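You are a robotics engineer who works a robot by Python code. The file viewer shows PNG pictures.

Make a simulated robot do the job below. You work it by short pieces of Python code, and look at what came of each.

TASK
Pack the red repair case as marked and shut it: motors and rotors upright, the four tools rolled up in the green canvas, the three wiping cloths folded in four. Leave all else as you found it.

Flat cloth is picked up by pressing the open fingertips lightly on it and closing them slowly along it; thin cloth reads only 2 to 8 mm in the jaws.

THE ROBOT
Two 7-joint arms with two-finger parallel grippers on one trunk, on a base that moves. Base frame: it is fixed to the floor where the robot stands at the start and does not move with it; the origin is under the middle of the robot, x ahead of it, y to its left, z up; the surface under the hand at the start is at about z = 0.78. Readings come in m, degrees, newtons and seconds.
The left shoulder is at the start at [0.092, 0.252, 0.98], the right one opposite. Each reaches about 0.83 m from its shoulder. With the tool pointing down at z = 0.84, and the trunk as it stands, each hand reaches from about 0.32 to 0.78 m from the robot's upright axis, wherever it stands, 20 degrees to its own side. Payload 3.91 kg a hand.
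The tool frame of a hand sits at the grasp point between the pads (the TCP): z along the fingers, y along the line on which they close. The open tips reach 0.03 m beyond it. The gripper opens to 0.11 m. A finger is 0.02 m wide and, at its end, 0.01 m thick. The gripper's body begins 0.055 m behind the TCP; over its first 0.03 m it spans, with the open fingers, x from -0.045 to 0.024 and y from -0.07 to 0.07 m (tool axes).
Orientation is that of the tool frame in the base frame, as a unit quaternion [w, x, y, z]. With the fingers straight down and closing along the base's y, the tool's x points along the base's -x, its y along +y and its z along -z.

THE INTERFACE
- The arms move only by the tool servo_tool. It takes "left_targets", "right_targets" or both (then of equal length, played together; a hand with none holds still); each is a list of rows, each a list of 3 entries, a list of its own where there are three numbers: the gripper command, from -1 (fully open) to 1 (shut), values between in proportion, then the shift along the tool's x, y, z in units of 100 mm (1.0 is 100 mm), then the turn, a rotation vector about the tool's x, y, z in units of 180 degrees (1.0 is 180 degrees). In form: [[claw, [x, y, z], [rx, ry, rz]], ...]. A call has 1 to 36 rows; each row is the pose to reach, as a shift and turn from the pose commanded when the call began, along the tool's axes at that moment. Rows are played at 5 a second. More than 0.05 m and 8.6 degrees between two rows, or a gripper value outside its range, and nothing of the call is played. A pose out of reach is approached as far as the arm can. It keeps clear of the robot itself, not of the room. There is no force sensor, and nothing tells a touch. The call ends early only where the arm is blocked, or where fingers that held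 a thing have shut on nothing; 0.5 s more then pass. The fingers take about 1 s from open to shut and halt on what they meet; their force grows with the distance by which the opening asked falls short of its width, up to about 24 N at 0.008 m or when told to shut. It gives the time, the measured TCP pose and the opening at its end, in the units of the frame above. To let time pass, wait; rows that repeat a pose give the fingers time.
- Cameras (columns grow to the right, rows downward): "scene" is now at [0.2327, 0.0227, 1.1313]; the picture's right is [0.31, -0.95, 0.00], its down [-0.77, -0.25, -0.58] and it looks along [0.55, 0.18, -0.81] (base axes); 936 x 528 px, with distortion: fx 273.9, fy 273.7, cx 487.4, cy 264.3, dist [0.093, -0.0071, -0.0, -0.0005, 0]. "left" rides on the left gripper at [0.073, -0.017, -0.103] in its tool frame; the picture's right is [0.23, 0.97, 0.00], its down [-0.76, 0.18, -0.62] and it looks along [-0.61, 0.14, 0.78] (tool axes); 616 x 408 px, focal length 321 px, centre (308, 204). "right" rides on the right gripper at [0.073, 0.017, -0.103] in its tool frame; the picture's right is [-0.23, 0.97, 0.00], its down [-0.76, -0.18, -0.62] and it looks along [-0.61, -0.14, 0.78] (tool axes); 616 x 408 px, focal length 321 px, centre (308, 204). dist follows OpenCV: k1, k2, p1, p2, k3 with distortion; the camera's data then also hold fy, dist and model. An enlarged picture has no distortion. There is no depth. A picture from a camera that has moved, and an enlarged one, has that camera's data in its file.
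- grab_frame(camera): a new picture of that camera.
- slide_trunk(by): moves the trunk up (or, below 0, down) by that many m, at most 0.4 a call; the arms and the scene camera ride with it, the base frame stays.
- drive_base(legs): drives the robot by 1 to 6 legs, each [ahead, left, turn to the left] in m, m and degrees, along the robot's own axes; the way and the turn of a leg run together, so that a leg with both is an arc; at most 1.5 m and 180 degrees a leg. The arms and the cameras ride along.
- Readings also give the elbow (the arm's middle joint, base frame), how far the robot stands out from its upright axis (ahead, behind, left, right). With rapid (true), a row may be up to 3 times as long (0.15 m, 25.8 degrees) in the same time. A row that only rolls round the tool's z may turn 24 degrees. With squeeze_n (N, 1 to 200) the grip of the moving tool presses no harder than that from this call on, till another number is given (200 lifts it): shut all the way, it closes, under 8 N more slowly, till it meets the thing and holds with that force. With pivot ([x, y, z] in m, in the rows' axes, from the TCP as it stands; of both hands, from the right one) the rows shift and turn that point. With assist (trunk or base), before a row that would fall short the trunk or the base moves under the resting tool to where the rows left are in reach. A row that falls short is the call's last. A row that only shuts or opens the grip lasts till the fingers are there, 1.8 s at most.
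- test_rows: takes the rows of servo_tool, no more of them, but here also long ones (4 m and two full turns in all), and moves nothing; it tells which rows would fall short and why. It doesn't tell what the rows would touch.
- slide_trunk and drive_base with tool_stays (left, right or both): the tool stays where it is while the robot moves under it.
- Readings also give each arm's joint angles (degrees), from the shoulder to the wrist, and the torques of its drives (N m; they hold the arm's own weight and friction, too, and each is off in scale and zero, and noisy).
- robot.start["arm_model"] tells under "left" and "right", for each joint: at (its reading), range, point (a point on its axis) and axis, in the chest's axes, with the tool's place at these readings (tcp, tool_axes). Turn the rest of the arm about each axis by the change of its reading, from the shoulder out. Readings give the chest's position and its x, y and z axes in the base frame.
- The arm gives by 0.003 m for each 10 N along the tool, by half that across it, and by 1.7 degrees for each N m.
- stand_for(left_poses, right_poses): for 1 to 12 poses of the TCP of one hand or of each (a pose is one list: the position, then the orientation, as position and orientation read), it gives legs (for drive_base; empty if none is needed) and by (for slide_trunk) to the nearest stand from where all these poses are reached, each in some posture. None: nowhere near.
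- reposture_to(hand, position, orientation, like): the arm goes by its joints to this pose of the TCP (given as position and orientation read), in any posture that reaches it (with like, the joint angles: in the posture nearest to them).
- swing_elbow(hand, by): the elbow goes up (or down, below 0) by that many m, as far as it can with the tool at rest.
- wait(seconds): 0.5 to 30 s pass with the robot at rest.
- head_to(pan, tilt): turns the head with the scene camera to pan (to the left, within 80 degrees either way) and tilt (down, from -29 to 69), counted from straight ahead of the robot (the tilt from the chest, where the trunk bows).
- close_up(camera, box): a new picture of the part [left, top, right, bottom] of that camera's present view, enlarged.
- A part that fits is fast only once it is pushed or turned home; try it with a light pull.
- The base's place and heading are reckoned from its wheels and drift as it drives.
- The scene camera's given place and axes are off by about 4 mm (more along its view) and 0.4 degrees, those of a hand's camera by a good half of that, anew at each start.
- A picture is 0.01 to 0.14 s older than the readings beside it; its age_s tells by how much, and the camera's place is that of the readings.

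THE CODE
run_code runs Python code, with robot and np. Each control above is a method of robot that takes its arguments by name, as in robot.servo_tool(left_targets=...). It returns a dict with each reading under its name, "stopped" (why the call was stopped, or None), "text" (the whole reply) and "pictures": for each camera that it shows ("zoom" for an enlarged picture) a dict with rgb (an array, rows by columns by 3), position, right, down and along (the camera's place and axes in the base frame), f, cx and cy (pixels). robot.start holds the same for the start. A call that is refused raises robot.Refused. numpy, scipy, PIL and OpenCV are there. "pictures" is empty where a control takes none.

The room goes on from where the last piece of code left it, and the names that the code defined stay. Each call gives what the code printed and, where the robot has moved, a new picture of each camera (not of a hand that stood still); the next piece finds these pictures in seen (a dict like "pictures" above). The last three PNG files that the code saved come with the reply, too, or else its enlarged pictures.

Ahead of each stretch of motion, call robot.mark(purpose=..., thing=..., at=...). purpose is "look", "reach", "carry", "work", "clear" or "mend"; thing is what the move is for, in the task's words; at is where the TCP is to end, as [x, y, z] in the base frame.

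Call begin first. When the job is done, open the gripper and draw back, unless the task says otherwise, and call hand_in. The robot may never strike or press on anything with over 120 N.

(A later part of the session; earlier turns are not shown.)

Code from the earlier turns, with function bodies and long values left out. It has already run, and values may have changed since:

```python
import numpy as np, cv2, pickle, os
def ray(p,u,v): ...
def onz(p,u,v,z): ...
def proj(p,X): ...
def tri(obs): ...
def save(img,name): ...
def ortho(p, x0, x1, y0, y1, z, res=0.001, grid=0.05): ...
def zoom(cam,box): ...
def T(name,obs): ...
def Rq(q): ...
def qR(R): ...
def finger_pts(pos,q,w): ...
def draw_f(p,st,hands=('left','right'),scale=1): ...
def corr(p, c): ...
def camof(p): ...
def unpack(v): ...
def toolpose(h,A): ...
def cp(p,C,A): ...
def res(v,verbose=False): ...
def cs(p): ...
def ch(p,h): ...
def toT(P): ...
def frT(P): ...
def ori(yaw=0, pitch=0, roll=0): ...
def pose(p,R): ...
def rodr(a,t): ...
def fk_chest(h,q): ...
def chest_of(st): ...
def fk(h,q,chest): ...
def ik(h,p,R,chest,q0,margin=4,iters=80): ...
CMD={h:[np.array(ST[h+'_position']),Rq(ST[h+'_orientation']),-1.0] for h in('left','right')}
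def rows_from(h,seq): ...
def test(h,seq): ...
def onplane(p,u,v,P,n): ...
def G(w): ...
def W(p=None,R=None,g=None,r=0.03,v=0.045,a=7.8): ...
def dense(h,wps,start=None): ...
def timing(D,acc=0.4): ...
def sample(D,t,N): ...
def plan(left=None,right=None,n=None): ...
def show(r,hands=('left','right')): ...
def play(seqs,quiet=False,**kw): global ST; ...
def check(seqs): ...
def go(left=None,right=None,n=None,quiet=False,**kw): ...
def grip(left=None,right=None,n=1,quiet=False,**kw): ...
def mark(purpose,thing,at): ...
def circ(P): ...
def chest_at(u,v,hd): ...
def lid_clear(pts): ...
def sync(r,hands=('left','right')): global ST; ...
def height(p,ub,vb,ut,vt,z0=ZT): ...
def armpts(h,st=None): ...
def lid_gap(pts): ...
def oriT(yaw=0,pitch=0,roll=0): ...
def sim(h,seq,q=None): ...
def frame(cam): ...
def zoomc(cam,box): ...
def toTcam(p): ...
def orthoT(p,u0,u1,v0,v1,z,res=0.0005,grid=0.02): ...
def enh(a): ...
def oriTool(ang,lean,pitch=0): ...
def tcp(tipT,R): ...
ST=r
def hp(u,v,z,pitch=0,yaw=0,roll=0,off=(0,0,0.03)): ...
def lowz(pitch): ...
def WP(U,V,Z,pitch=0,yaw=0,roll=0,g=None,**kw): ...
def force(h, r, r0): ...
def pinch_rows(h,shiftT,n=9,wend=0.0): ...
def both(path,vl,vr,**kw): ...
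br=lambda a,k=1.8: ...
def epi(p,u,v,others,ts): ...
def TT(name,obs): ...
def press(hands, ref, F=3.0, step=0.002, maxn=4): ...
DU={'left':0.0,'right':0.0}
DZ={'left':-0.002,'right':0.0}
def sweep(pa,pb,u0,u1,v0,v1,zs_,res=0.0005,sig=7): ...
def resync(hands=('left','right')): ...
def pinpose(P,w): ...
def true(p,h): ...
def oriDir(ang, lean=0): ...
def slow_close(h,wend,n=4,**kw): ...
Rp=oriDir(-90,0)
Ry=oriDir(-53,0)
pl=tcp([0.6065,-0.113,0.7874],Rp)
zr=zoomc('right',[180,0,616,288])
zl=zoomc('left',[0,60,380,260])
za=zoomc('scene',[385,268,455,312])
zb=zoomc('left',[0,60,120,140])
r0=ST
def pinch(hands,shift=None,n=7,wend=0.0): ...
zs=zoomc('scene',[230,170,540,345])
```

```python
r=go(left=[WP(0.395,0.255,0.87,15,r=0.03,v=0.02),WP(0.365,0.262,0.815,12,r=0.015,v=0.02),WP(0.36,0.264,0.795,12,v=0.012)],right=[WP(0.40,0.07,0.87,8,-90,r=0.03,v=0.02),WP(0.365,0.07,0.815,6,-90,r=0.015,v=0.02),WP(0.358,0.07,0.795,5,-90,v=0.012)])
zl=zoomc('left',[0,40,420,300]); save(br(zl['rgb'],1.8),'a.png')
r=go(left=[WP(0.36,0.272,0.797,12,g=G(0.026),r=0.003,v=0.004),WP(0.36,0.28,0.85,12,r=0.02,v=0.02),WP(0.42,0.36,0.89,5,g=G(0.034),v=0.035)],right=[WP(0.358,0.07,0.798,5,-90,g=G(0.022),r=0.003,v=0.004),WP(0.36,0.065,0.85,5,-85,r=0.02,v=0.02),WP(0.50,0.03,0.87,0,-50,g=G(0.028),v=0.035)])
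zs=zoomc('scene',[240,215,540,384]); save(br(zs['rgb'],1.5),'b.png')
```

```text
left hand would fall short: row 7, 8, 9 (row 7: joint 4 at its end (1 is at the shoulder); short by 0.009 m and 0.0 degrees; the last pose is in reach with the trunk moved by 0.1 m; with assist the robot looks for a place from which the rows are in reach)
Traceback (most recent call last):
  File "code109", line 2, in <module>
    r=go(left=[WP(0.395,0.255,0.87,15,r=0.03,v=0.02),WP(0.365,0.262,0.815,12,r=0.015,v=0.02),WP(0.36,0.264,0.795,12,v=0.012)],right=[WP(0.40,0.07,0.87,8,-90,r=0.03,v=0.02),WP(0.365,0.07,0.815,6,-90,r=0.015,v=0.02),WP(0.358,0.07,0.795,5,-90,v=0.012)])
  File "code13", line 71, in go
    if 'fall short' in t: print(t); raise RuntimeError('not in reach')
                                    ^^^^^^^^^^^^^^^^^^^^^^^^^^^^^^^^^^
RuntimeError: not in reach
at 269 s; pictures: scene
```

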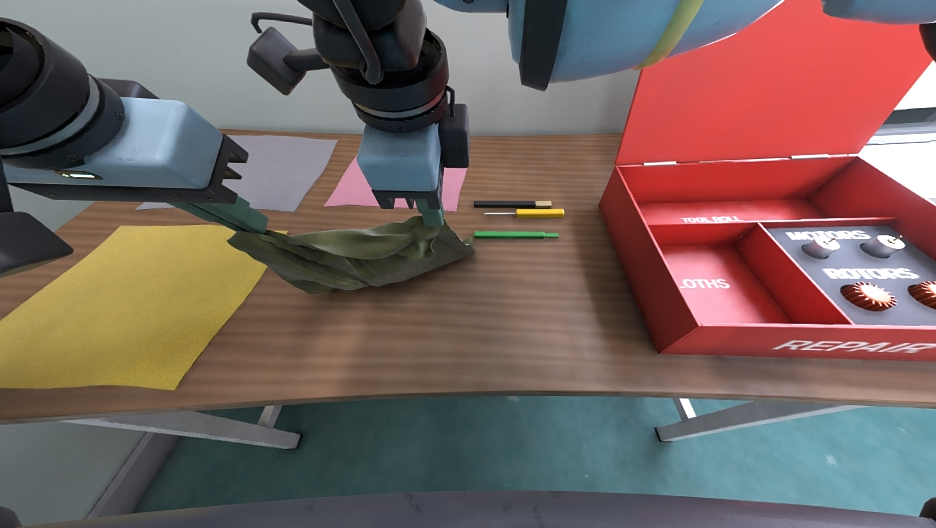

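```python
ps=frame('scene'); pl=frame('left'); pr=frame('right')
save(ps['rgb'],'s.png'); save(pl['rgb'],'l.png'); save(pr['rgb'],'r.png')
print(CMD)
```

```text
{'left': [array([0.4125, 0.2775, 0.9482]), Rotation.from_matrix(array([[-0.9377, -0.0652,  0.3413],
                            [-0.0613,  0.9979,  0.0223],
                            [-0.342 ,  0.    , -0.9397]])), np.float64(1.0)], 'right': [array([0.4393, 0.0989, 0.9495]), Rotation.from_matrix(array([[-0.0652,  0.9827,  0.1733],
                            [ 0.9979,  0.0642,  0.0113],
                            [-0.    ,  0.1736, -0.9848]])), np.float64(0.9909090909090909)]}
at 269 s; pictures: s.png, l.png, r.png
```

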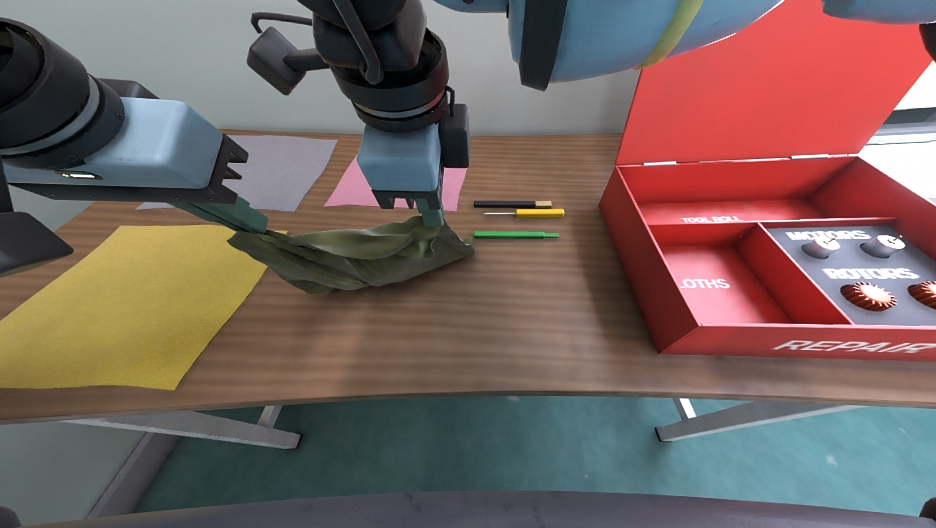

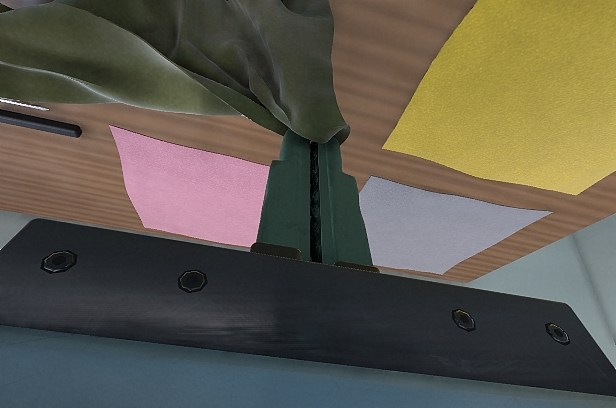

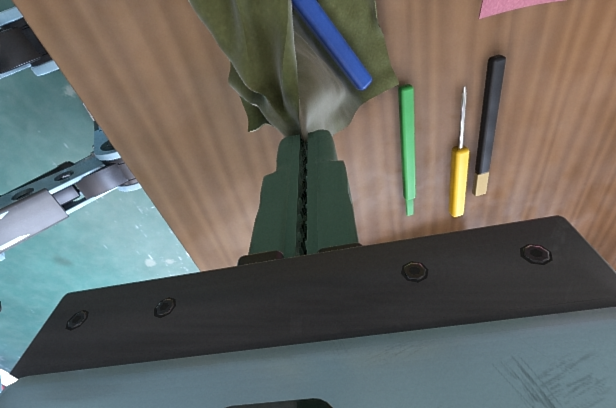

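```python
z1=zoomc('scene',[200,170,500,330]); save(br(z1['rgb'],1.6),'z1.png')
z2=zoomc('right',[150,0,450,200]); save(br(z2['rgb'],1.6),'z2.png')
z3=zoomc('left',[0,0,380,200]); save(br(z3['rgb'],1.6),'z3.png')
show(ST,['left','right'])
print(ST['left_joint angles'],ST['right_joint angles'])
```

```text
t 268.2 stopped: None
left pos [0.4121 0.276  0.9487] T [0.4292 0.2485 0.9487] err mm [-0.4 -1.5  0.5] deg [-0.2  0.1 -0.2] w 0.0017 q [151.1, 58.4, -87.2, 130.0, 96.1, -93.4, 71.7] elbow [0.2198, 0.5461, 1.064]
right pos [0.4394 0.0978 0.9498] T [0.4448 0.0689 0.9498] err mm [ 0.1 -1.1  0.3] deg [0.1 0.3 0.1] w 0.0017 q [153.1, 4.6, -91.6, 92.9, -73.5, 88.8, -2.1] elbow [0.3889, -0.213, 1.1282]
[151.1, 58.4, -87.2, 130.0, 96.1, -93.4, 71.7] [153.1, 4.6, -91.6, 92.9, -73.5, 88.8, -2.1]
at 269 s; pictures: z1.png, z2.png, z3.png
```

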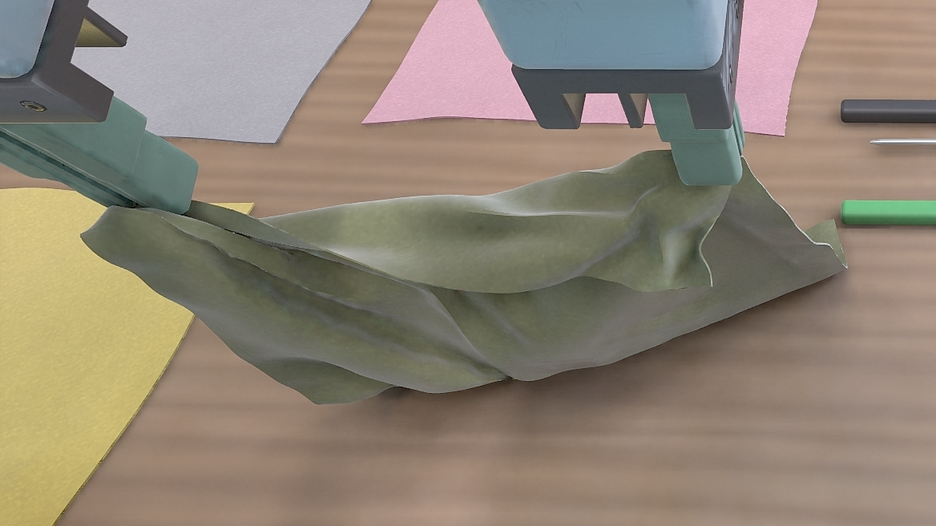

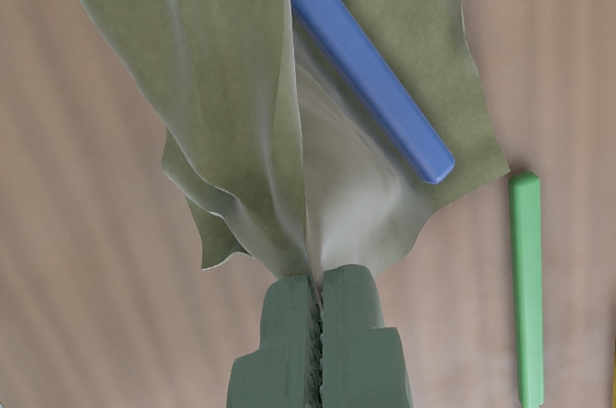

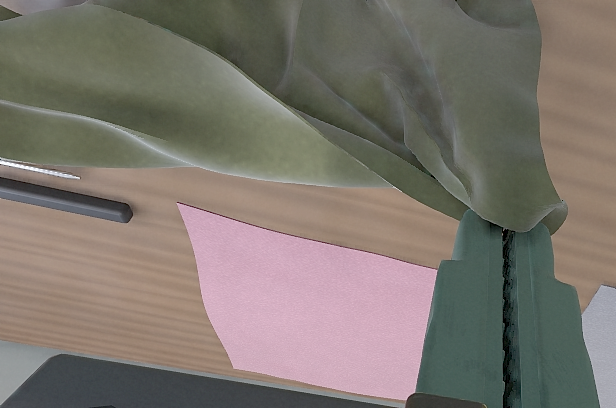

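```python
z1=zoomc('scene',[315,255,415,311]); save(br(z1['rgb'],1.8),'z1.png')
z2=zoomc('right',[200,0,400,132]); save(br(z2['rgb'],1.6),'z2.png')
pr=frame('right')
for px in [(366,84),(303,3),(398,86)]:
    print(px,toT(onz(pr,px[0],px[1],0.793)))
ps=frame('scene')
print(toT(onz(ps,363,292,0.786)))
```

```text
(366, 84) [0.5145 0.0463 0.793 ]
(303, 3) [0.4773 0.1138 0.793 ]
(398, 86) [0.5412 0.037  0.793 ]
[0.4379 0.1908 0.786 ]
at 269 s; pictures: z1.png, z2.png
```

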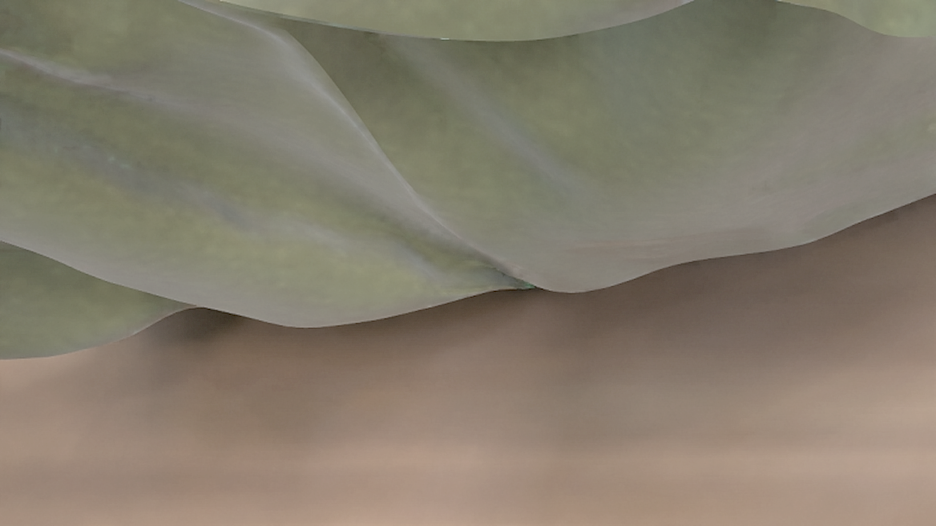

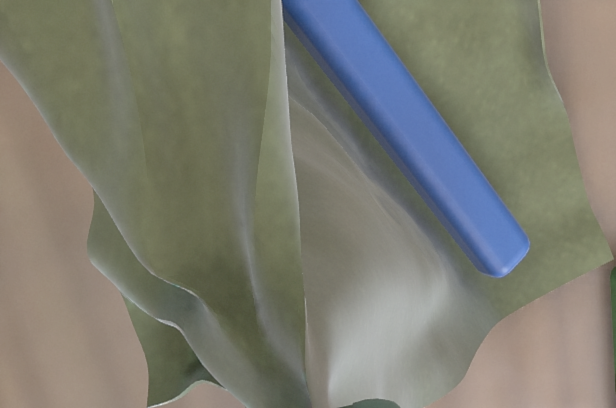

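```python
for (u,pt) in [(0.355,-10),(0.365,0),(0.35,-15)]:
    s=plan(left=[WP(0.40,0.255,0.87,5),WP(u,0.262,0.80,pt)],right=[WP(0.40,0.07,0.87,10,-90),WP(0.358,0.07,0.80,5,-90)])
    print(u,pt,check(s)[:400])
```

```text
0.355 -10 every row is in reach
0.365 0 every row is in reach
0.35 -15 every row is in reach
at 269 s; pictures: scene
```

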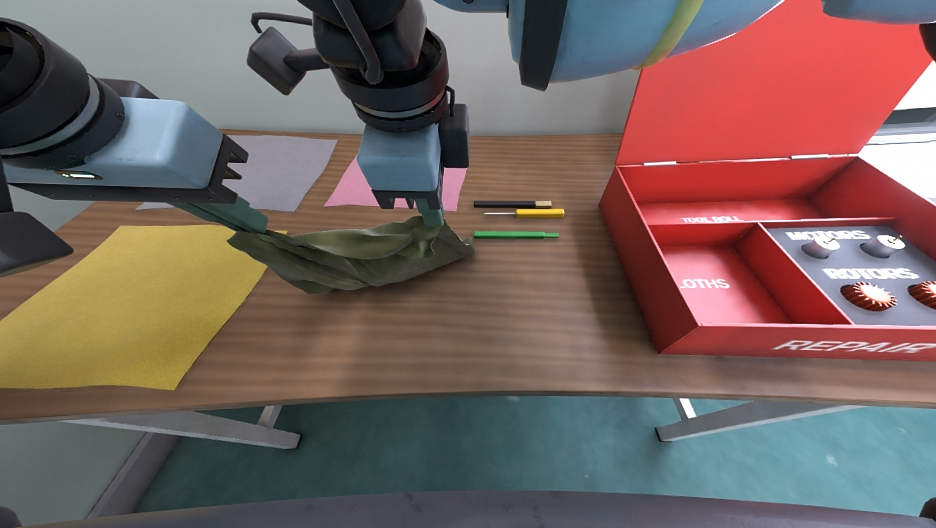

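```python
mark('mend','green canvas',frT([0.355,0.262,0.83]))
r=go(left=[WP(0.40,0.255,0.875,5),WP(0.355,0.262,0.80,-10)],right=[WP(0.40,0.07,0.875,10,-90),WP(0.358,0.07,0.80,5,-90)])
r=grip(left=G(0.035),right=G(0.035))
mark('mend','blue screwdriver',frT([0.49,0.06,0.91]))
r=go(left=[WP(0.365,0.265,0.85,-10),WP(0.42,0.31,0.93,0)],right=[WP(0.362,0.068,0.85,5,-90),WP(0.48,0.065,0.885,0,-65,g=G(0.04))])
```

```text
t 270.6 stopped: None
left pos [0.3424 0.2831 0.8301] T [0.3601 0.2602 0.8301] err mm [ 0.  -1.8  0.6] deg [-0.1  0.2 -0. ] w 0.0017 q [138.0, 60.7, -95.4, 130.8, 106.6, -93.1, 70.0] elbow [0.224, 0.554, 1.015]
right pos [0.3496 0.092  0.8292] T [0.3549 0.069  0.8292] err mm [-0.5 -1.  -0.7] deg [-0.   0.3  0.1] w 0.0017 q [145.4, 2.9, -98.6, 111.6, -79.7, 77.8, 16.5] elbow [0.4058, -0.202, 1.0831]
t 271.4 stopped: None
left pos [0.3424 0.2832 0.8301] T [0.3601 0.2603 0.8301] err mm [ 0.  -1.7  0.6] deg [-0.1  0.2 -0. ] w 0.0348 q [138.0, 60.7, -95.4, 130.8, 106.6, -93.1, 70.0] elbow [0.224, 0.554, 1.015]
right pos [0.3496 0.0919 0.8304] T [0.3549 0.0689 0.8304] err mm [-0.5 -1.1  0.5] deg [-0.   0.3  0.1] w 0.0348 q [145.4, 2.9, -98.5, 111.6, -79.6, 77.9, 16.4] elbow [0.4059, -0.202, 1.0839]
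t 273.3 stopped: None
left pos [0.3992 0.3355 0.9608] T [0.4202 0.3087 0.9608] err mm [ 0.3 -1.2  0.8] deg [-0.2  0.2 -0.2] w 0.0348 q [149.9, 61.8, -86.4, 116.4, 111.3, -106.1, 57.9] elbow [0.2059, 0.5567, 1.055]
right pos [0.475  0.0949 0.915 ] T [0.4802 0.0637 0.915 ] err mm [ 0.3 -1.3  0. ] deg [-0.3  0.2  0.1] w 0.0384 q [144.9, 3.3, -91.5, 81.7, -71.9, 92.4, -36.6] elbow [0.4059, -0.2038, 1.0839]
at 273 s; pictures: scene, right, left
```

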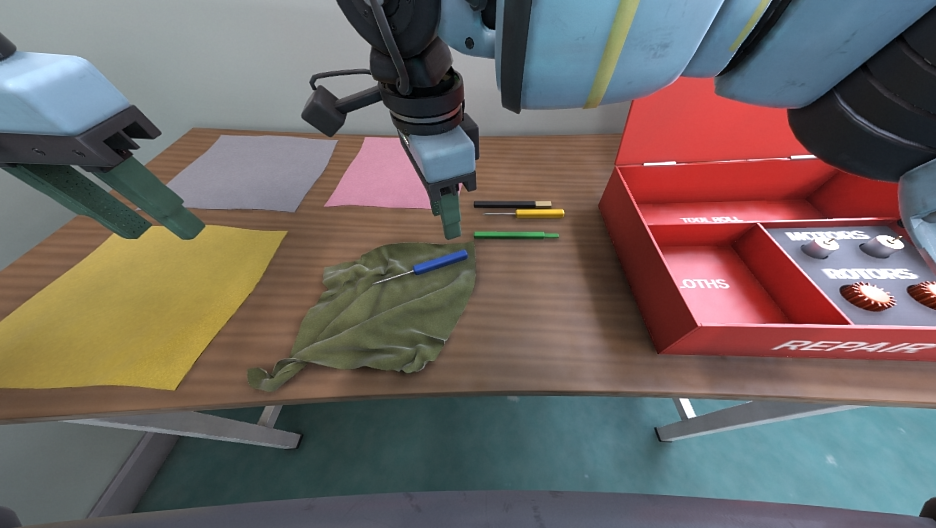

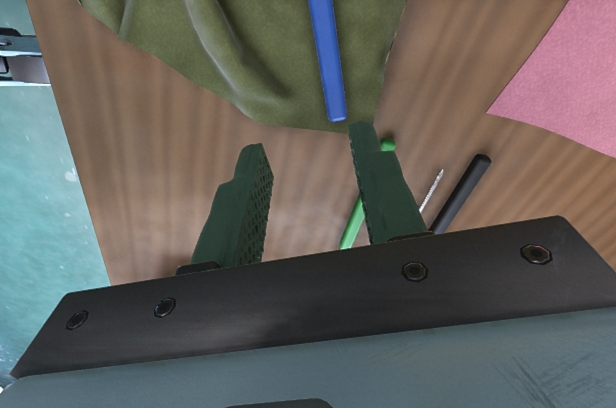

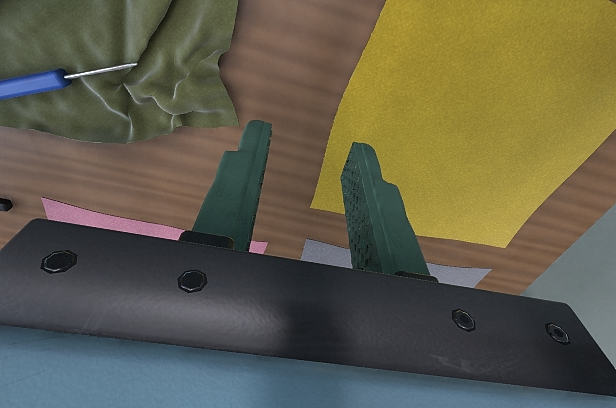

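```python
z1=zoomc('scene',[225,225,505,405]); save(br(z1['rgb'],1.6),'z1.png')
o=orthoT(z1,0.28,0.62,-0.02,0.34,0.785,res=0.0004); save(br(np.array(o),1.5),'o.png')
pr=frame('right'); pl=frame('left'); ps=frame('scene')
z3=zoomc('left',[0,0,260,172]); save(br(z3['rgb'],1.6),'z3.png')
for px in [(338,118),(322,5)]: print(px,toT(onz(pr,px[0],px[1],0.7975)))
for px in [(466,254),(415,270),(375,283)]: print(px,toT(onz(ps,px[0],px[1],0.792)))
for px in [(66,77),(137,64)]: print(px,toT(onz(true(pl,'left'),px[0],px[1],0.792)))
```

```text
(338, 118) [0.5043 0.0468 0.7975]
(322, 5) [0.4769 0.1121 0.7975]
(466, 254) [0.5059 0.0415 0.792 ]
(415, 270) [0.4737 0.1197 0.792 ]
(375, 283) [0.4499 0.1748 0.792 ]
(66, 77) [0.4753 0.1235 0.792 ]
(137, 64) [0.4515 0.181  0.792 ]
at 273 s; pictures: z1.png, o.png, z3.png
```

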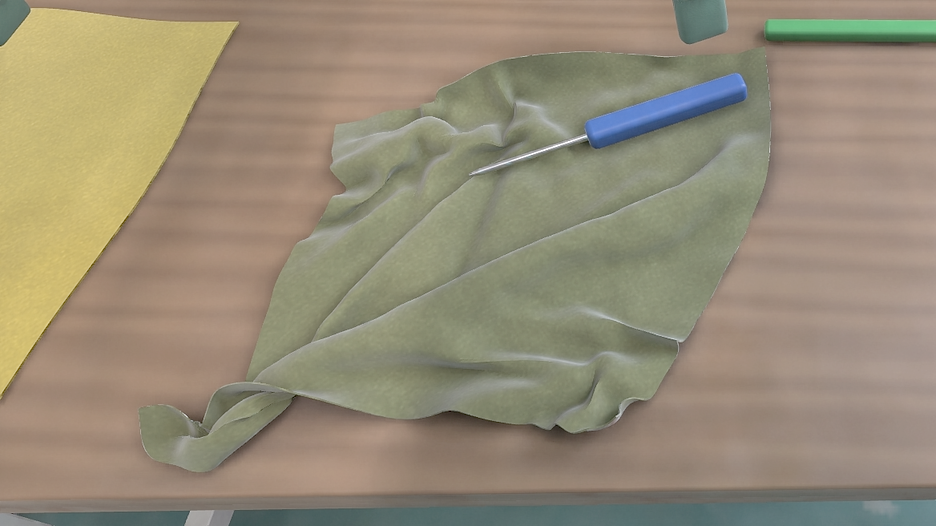

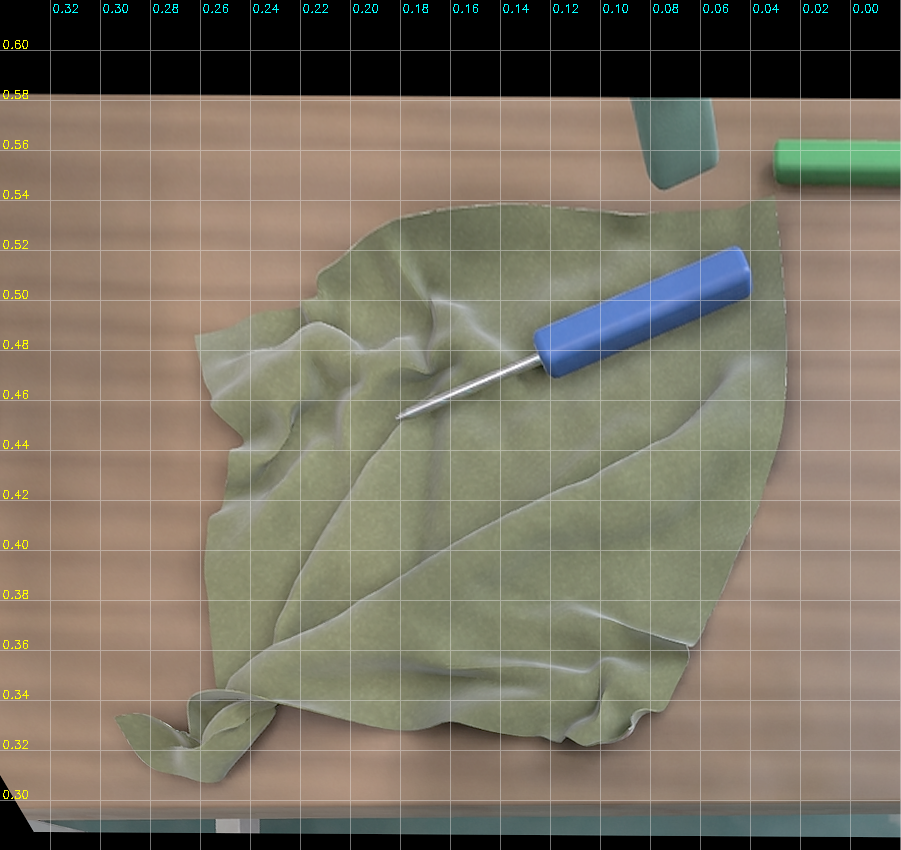

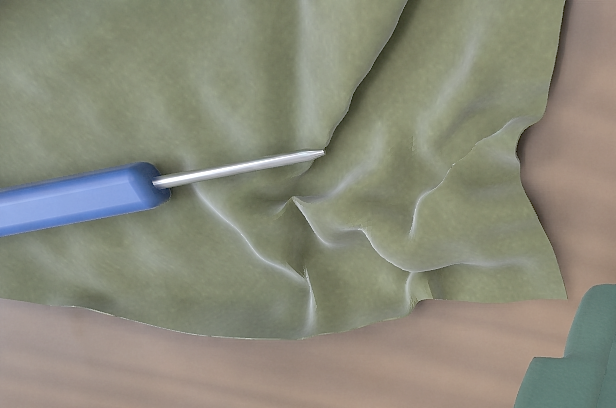

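```python
b0=np.array([0.5043,0.0468]); d=np.array([0.4769,0.1121])-b0; d/=np.linalg.norm(d)
c=b0+d*0.05; yaw=np.degrees(np.arctan2(d[1],d[0]))-180; print(c,yaw)
mark('mend','blue screwdriver',frT([c[0],c[1],0.82]))
r=go(right=[WP(c[0],c[1],0.83,0,yaw,g=G(0.034)),WP(c[0],c[1],0.7895,0,yaw,v=0.025)])
r=grip(right=G(0.008))
pr=frame('right'); save(pr['rgb'],'r.png')
```

```text
[0.485  0.0929] -67.23698925715554
t 274.8 stopped: None
right pos [0.4777 0.1237 0.819 ] T [0.4848 0.0923 0.819 ] err mm [-0.2 -0.6 -0.5] deg [-0.1  0.1  0.2] w 0.0348 q [136.3, -1.3, -97.3, 79.6, -79.1, 84.6, -33.0] elbow [0.4139, -0.1771, 1.033]
t 275.6 stopped: None
right pos [0.4778 0.1237 0.819 ] T [0.4849 0.0923 0.819 ] err mm [-0.1 -0.6 -0.5] deg [-0.1  0.1  0.2] w 0.0131 q [136.4, -1.3, -97.3, 79.7, -79.1, 84.6, -33.0] elbow [0.4139, -0.1771, 1.033]
at 276 s; pictures: scene, right, r.png
```

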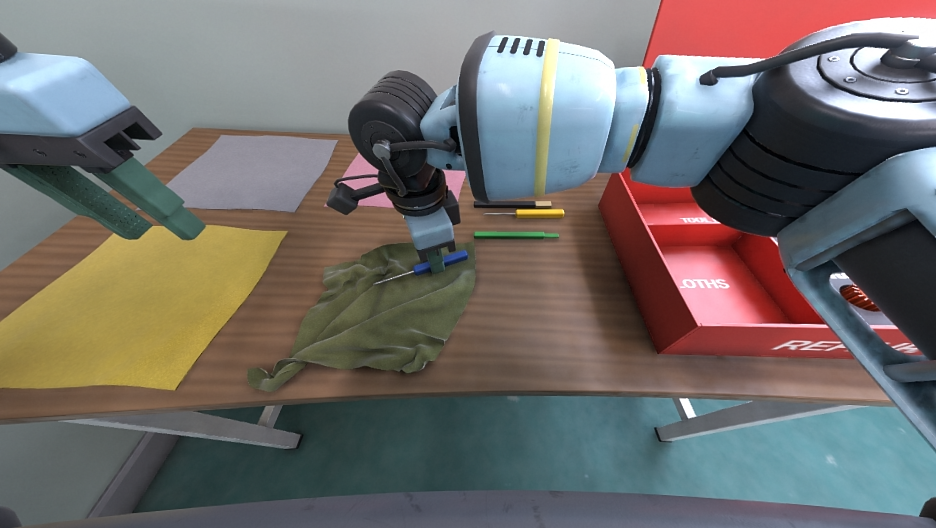

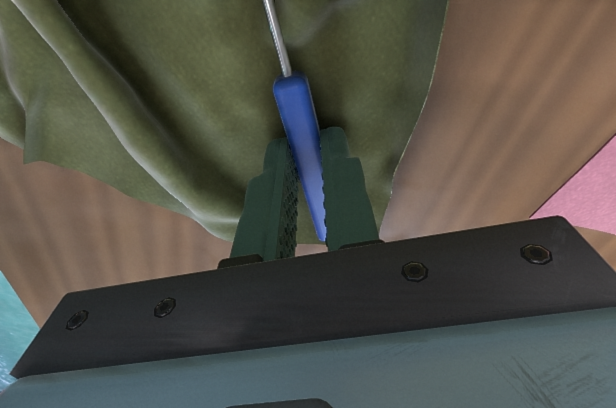

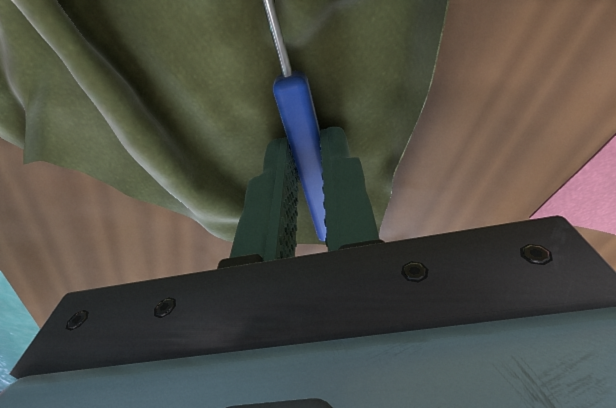

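```python
mark('carry','blue screwdriver',frT([0.58,-0.078,0.82]))
r=go(right=[WP(c[0],c[1],0.83,0,yaw),WP(0.565,-0.06,0.84,0,-88),WP(0.58,-0.078,0.815,0,-90)])
pr=frame('right'); o=orthoT(pr,0.52,0.66,-0.16,0.06,0.793,res=0.00025,grid=0.01); save(br(np.array(o),1.3),'o.png')
```

```text
t 277.7 stopped: None
right pos [ 0.584  -0.0408  0.845 ] T [ 0.5801 -0.0788  0.845 ] err mm [ 0.1 -0.8  0. ] deg [ 0.1  0.1 -0.1] w 0.0131 q [137.9, 19.4, -98.5, 78.1, -78.5, 87.7, -32.1] elbow [0.4123, -0.297, 1.0421]
at 278 s; pictures: scene, right, o.png
```

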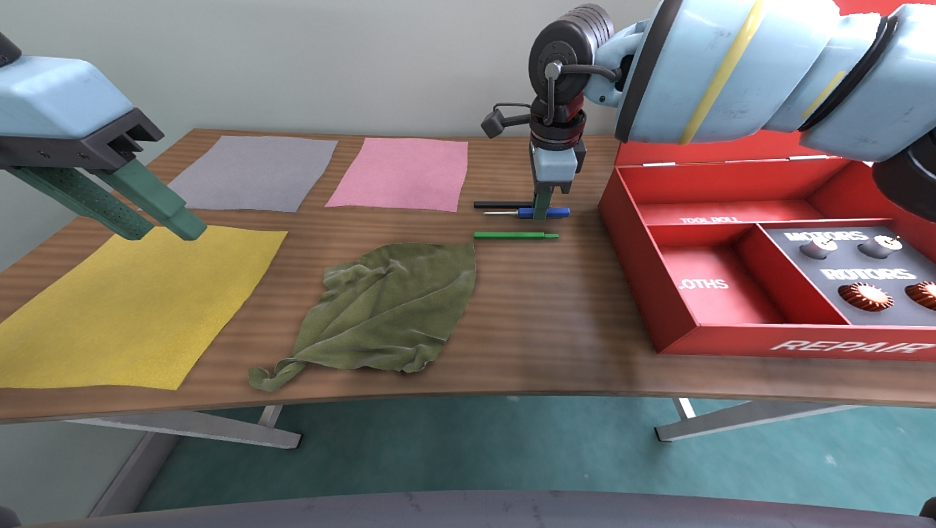

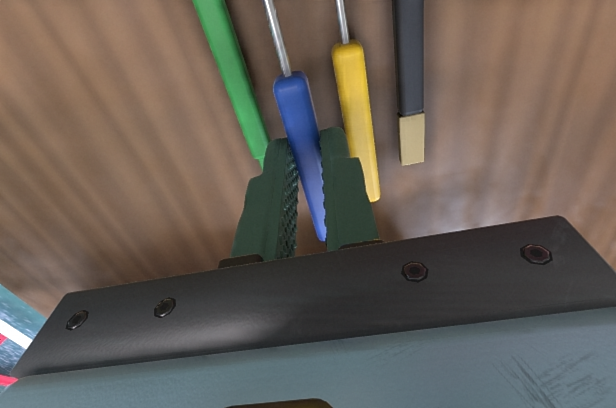

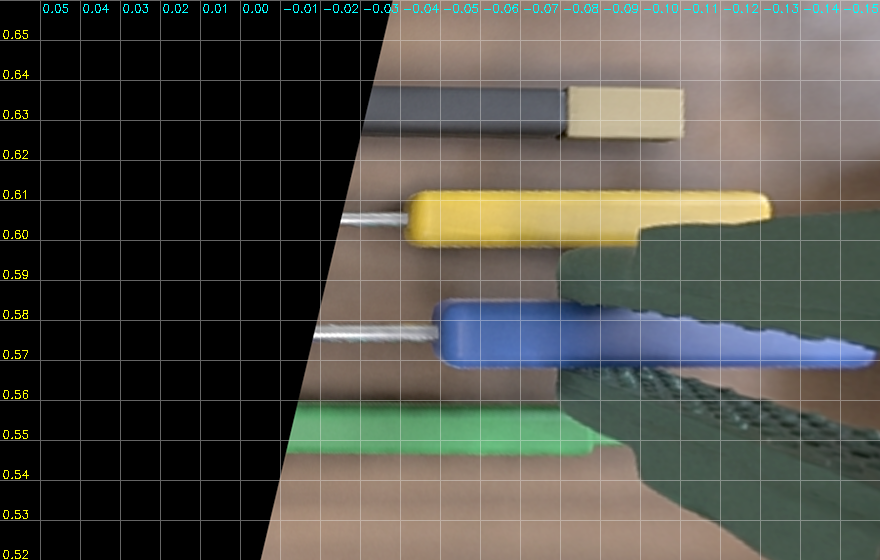

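```python
z1=zoomc('scene',[240,345,330,396]); save(br(z1['rgb'],1.8),'z1.png')
z1=zoomc('scene',[370,335,460,386]); save(br(z1['rgb'],1.8),'z2.png')
r=go(right=[WP(0.579,-0.077,0.7885,0,-90,v=0.025)])
r=grip(right=G(0.019))
```

```text
t 278.7 stopped: None
right pos [ 0.5829 -0.0396  0.819 ] T [ 0.5791 -0.0775  0.819 ] err mm [ 0.1 -0.5  0.5] deg [ 0.1  0.1 -0.1] w 0.0131 q [137.2, 19.2, -101.3, 79.1, -78.7, 84.3, -31.6] elbow [0.4141, -0.297, 1.034]
t 279.6 stopped: None
right pos [ 0.5829 -0.0394  0.8177] T [ 0.5791 -0.0773  0.8177] err mm [ 0.1 -0.3 -0.8] deg [ 0.1  0.1 -0.1] w 0.0192 q [137.0, 19.3, -101.3, 79.1, -78.8, 84.2, -31.6] elbow [0.4139, -0.2971, 1.033]
at 280 s; pictures: scene, right, z1.png, z2.png
```

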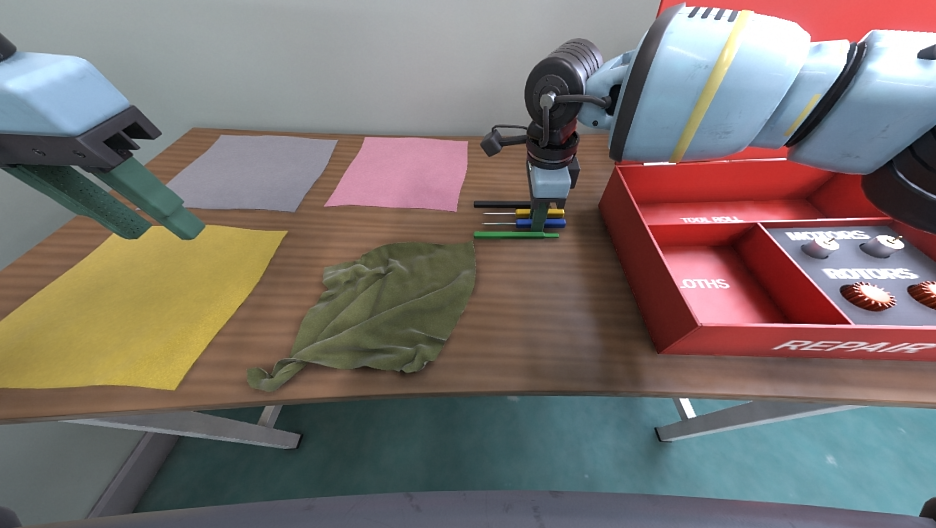

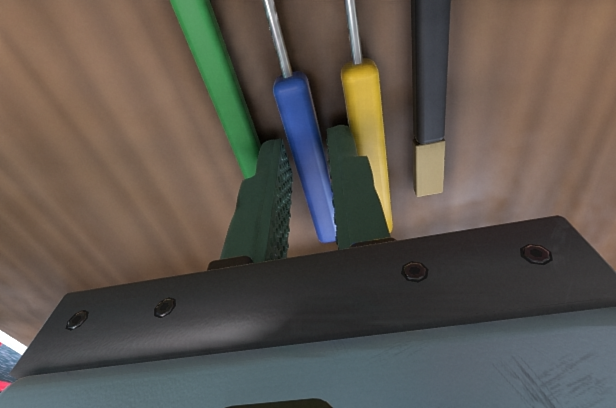

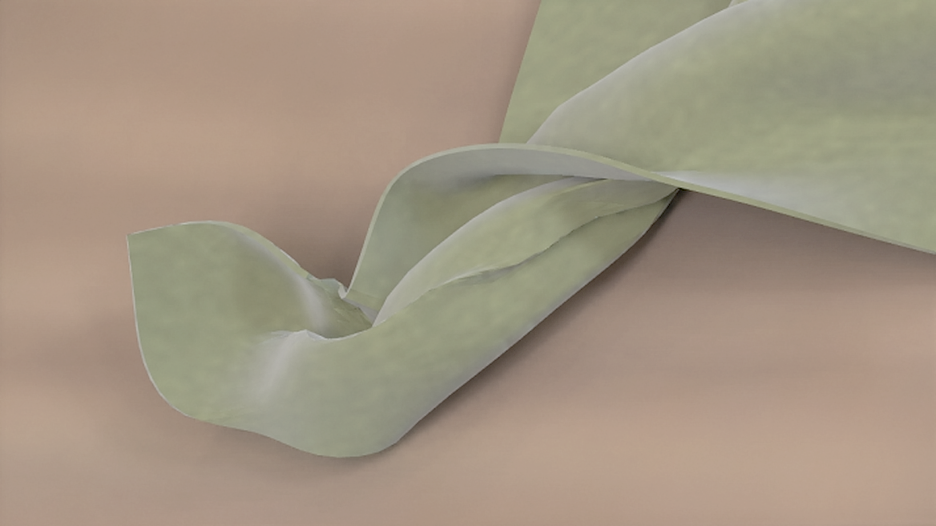

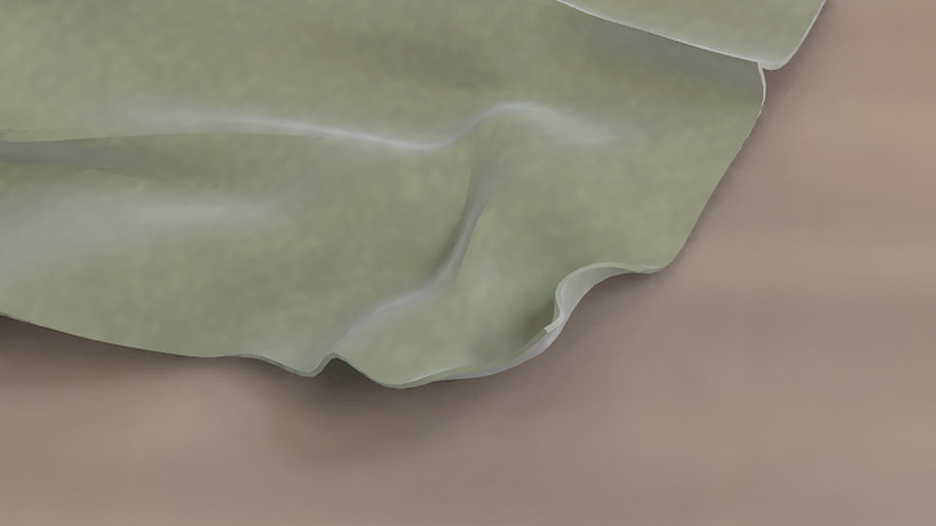

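```python
mark('clear','blue screwdriver',frT([0.53,-0.10,0.91]))
r=go(right=[WP(0.579,-0.077,0.825,0,-90),WP(0.53,-0.10,0.88,-10,-10,g=G(0.036))])
mark('reach','green canvas',frT([0.53,0.066,0.91]))
r=robot.drive_base(legs=[[0,0.166,0]]); sync(r); print(r['text'][:600])
```

```text
t 282.6 stopped: None
right pos [ 0.5406 -0.0656  0.9093] T [ 0.5352 -0.1007  0.9093] err mm [ 0.  -0.7 -0.2] deg [-0.2  0.1  0.1] w 0.0342 q [139.6, 23.1, -89.4, 80.7, -70.5, 102.7, -110.2] elbow [0.4061, -0.3179, 1.0511]
t: 285.0
left_position: [0.3892, 0.4984, 0.9604]
left_orientation: [-0.002, -0.031, 1.0, -0.002]
left_gripper_width: 0.0348
left_joint angles: [149.9, 61.8, -86.4, 116.4, 111.3, -106.1, 57.9]
left_joint torques: [12.46, -3.82, 7.7, -1.43, 0.07, -0.03, -0.05]
left_elbow: [0.1969, 0.7199, 1.0541]
right_position: [0.5302, 0.0971, 0.9091]
right_orientation: [-0.087, 0.055, 0.995, -0.012]
right_gripper_width: 0.0342
right_joint angles: [139.6, 23.0, -89.4, 80.6, -70.5, 102.7, -110.1]
right_joint torques: [14.87, -1.0, 7.35, -1.55, 0.04, 0.31, 0.08]
right_elbow: [0.3951, -0.155, 1.0509]
trunk travel
at 285 s; pictures: scene, right, left
```

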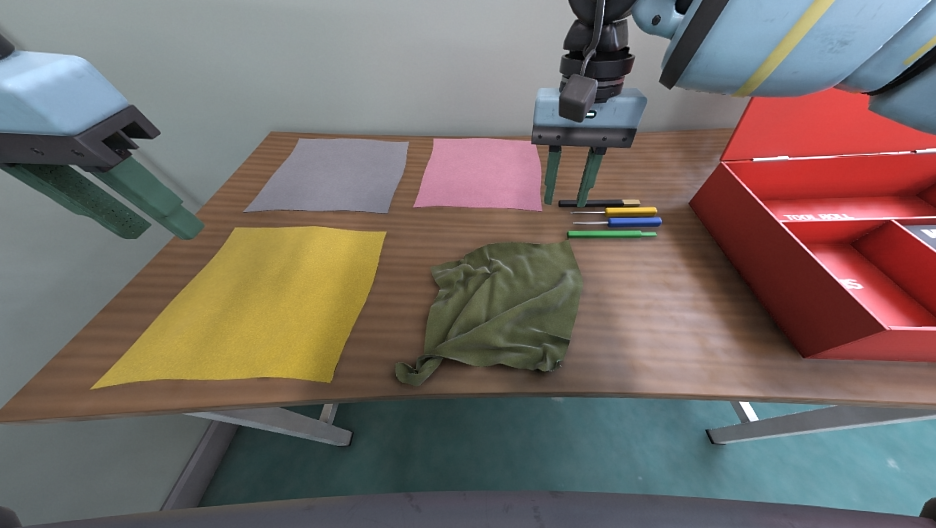

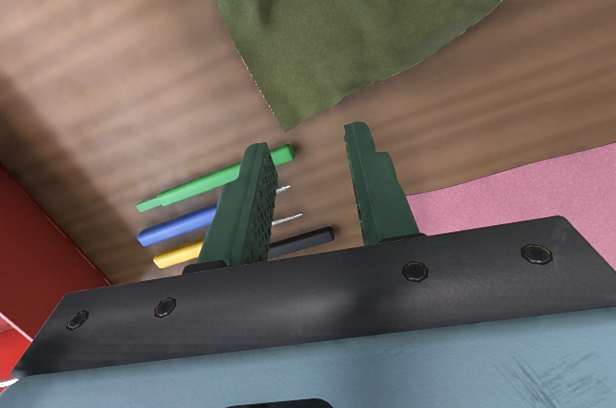

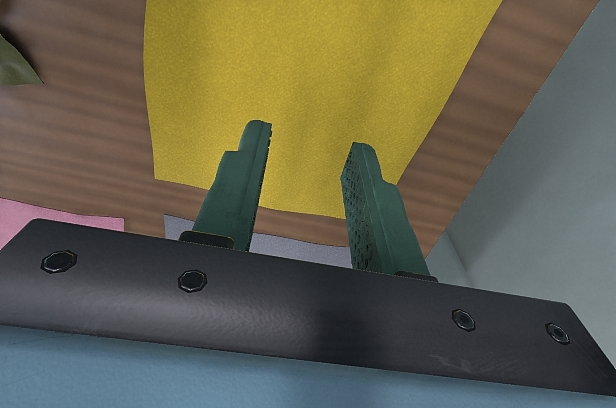

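```python
ps=frame('scene'); z1=zoomc('scene',[370,225,650,400])
o=orthoT(z1,0.28,0.62,-0.02,0.34,0.785,res=0.0004); save(br(np.array(o),1.5),'o.png')
print({k:v for k,v in ST.items() if 'base' in k})
print(DU,DZ)
mark('reach','green canvas',frT([0.48,0.24,0.85]))
r=go(left=[WP(0.473,0.243,0.835,-15,12,g=G(0.036))],right=[WP(0.523,0.058,0.835,-15,0,g=G(0.036))])
pl=frame('left'); pr=frame('right')
o=orthoT(pl,0.42,0.54,0.17,0.31,0.784,res=0.0002,grid=0.01); save(br(np.array(o),1.4),'ol.png')
o=orthoT(pr,0.47,0.59,-0.01,0.13,0.786,res=0.0002,grid=0.01); save(br(np.array(o),1.4),'or.png')
```

```text
{}
{'left': 0.0, 'right': 0.0} {'left': -0.002, 'right': 0.0}
t 287.7 stopped: None
left pos [0.464  0.275  0.8641] T [0.4809 0.2441 0.8641] err mm [0.1 1.2 0.1] deg [ 0.1 -0.1  0. ] w 0.0348 q [138.0, 21.3, -93.7, 90.1, 114.3, -95.8, 81.4] elbow [0.355, 0.5429, 1.0402]
right pos [0.5256 0.0926 0.8643] T [0.5305 0.0581 0.8643] err mm [-0.3  0.1  0.3] deg [-0.2 -0.1 -0.1] w 0.0342 q [134.3, 23.5, -89.8, 80.5, -71.1, 102.3, -120.8] elbow [0.4, -0.157, 1.022]
at 288 s; pictures: scene, right, left, o.png, ol.png, or.png
```

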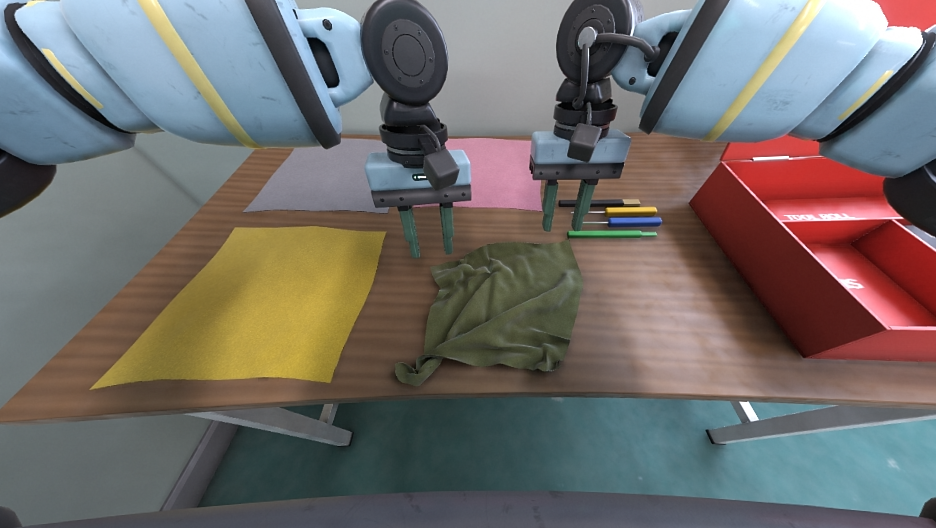

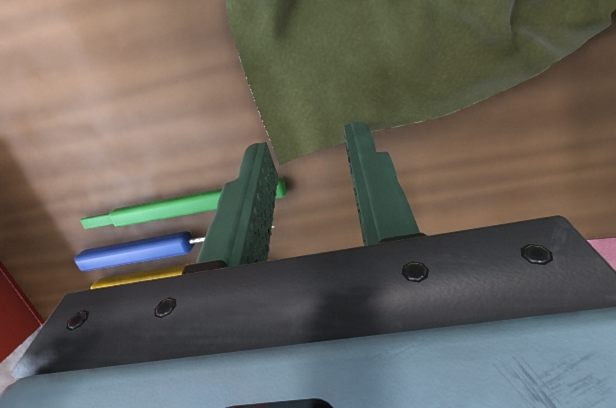

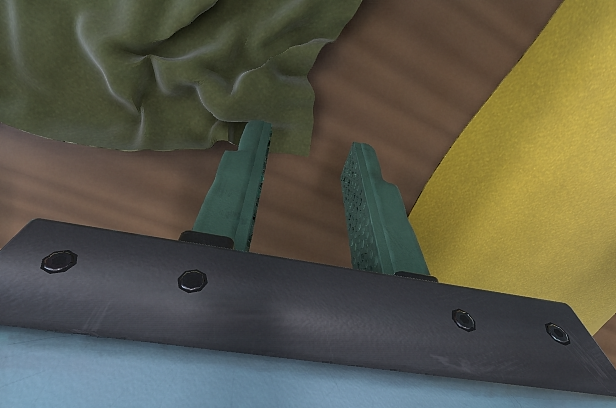

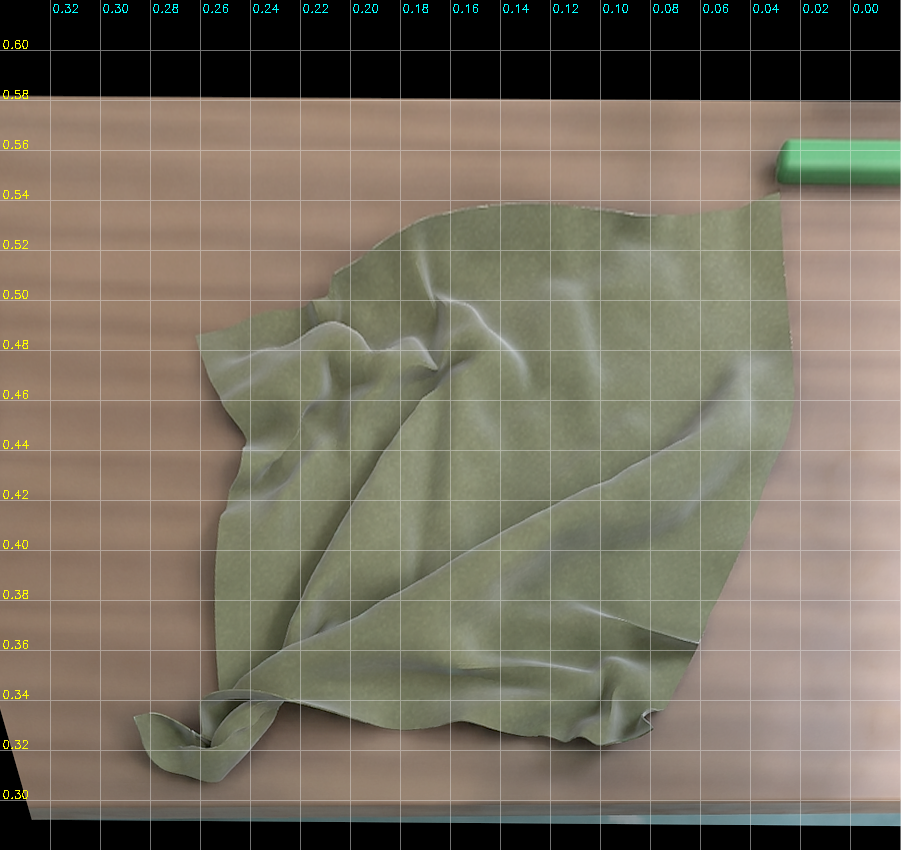

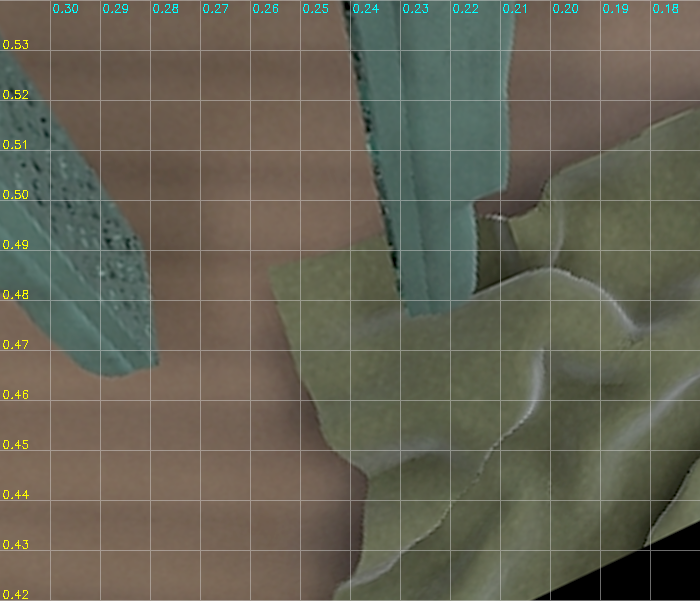

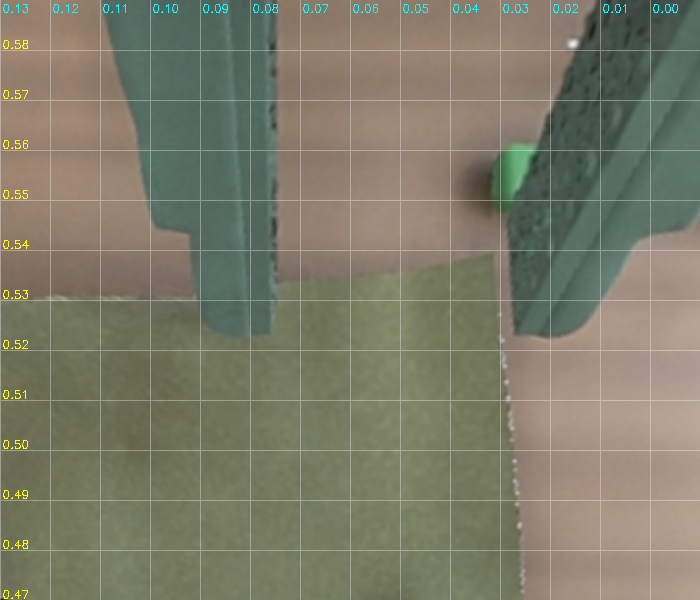

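```python
from scipy.spatial.transform import Rotation as Rot
def oriYP(yaw,pitch,roll=0): return Rot.from_euler('z',yaw,degrees=True)*oriT(0,pitch,roll)
def WY(U,V,Z,pitch=0,yaw=0,roll=0,g=None,**kw):
    R=oriYP(yaw,pitch,roll); return W(frT([U,V,Z])-R.apply([0,0,0.03]),R,g,**kw)
r0=go(left=[WY(0.479,0.227,0.80,-15,13),WY(0.479,0.227,0.7905,-15,13,v=0.02)],right=[WY(0.52,0.059,0.80,-15,0),WY(0.52,0.059,0.7905,-15,0,v=0.02)])
r=go(left=[WY(0.479,0.227,0.783,-15,13,v=0.02)],right=[WY(0.52,0.059,0.785,-15,0,v=0.02)])
for h in('left','right'): print(h,force(h,r,r0))
```

```text
t 288.7 stopped: None
left pos [0.47   0.2613 0.8185] T [0.486  0.2301 0.8185] err mm [-0.6  1.3 -1. ] deg [-0.1 -0.  -0. ] w 0.0348 q [132.8, 20.9, -94.4, 89.9, 110.4, -89.9, 81.5] elbow [0.36, 0.5409, 1.0109]
right pos [0.5233 0.0937 0.8201] T [0.5283 0.0594 0.8201] err mm [0.5 0.4 0.6] deg [-0.1 -0.1 -0.3] w 0.0342 q [130.2, 24.0, -91.1, 82.3, -74.2, 98.5, -120.5] elbow [0.4011, -0.1601, 0.9981]
t 289.3 stopped: None
left pos [0.4707 0.2612 0.8142] T [0.4867 0.2299 0.8142] err mm [0.1 1.2 2.2] deg [-0.2 -0.2 -0. ] w 0.0346 q [132.2, 20.9, -94.5, 89.9, 109.9, -89.5, 81.3] elbow [0.361, 0.5422, 1.008]
right pos [0.5229 0.094  0.8166] T [0.5279 0.0597 0.8166] err mm [0.1 0.7 2.6] deg [-0.1 -0.2 -0.1] w 0.034 q [129.9, 24.0, -91.2, 82.3, -74.6, 98.2, -120.6] elbow [0.4011, -0.1598, 0.9961]
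left [-0.9 -0.2 -4.7]
right [-0.4 -1.2 -3.8]
at 289 s; pictures: scene, right, left
```

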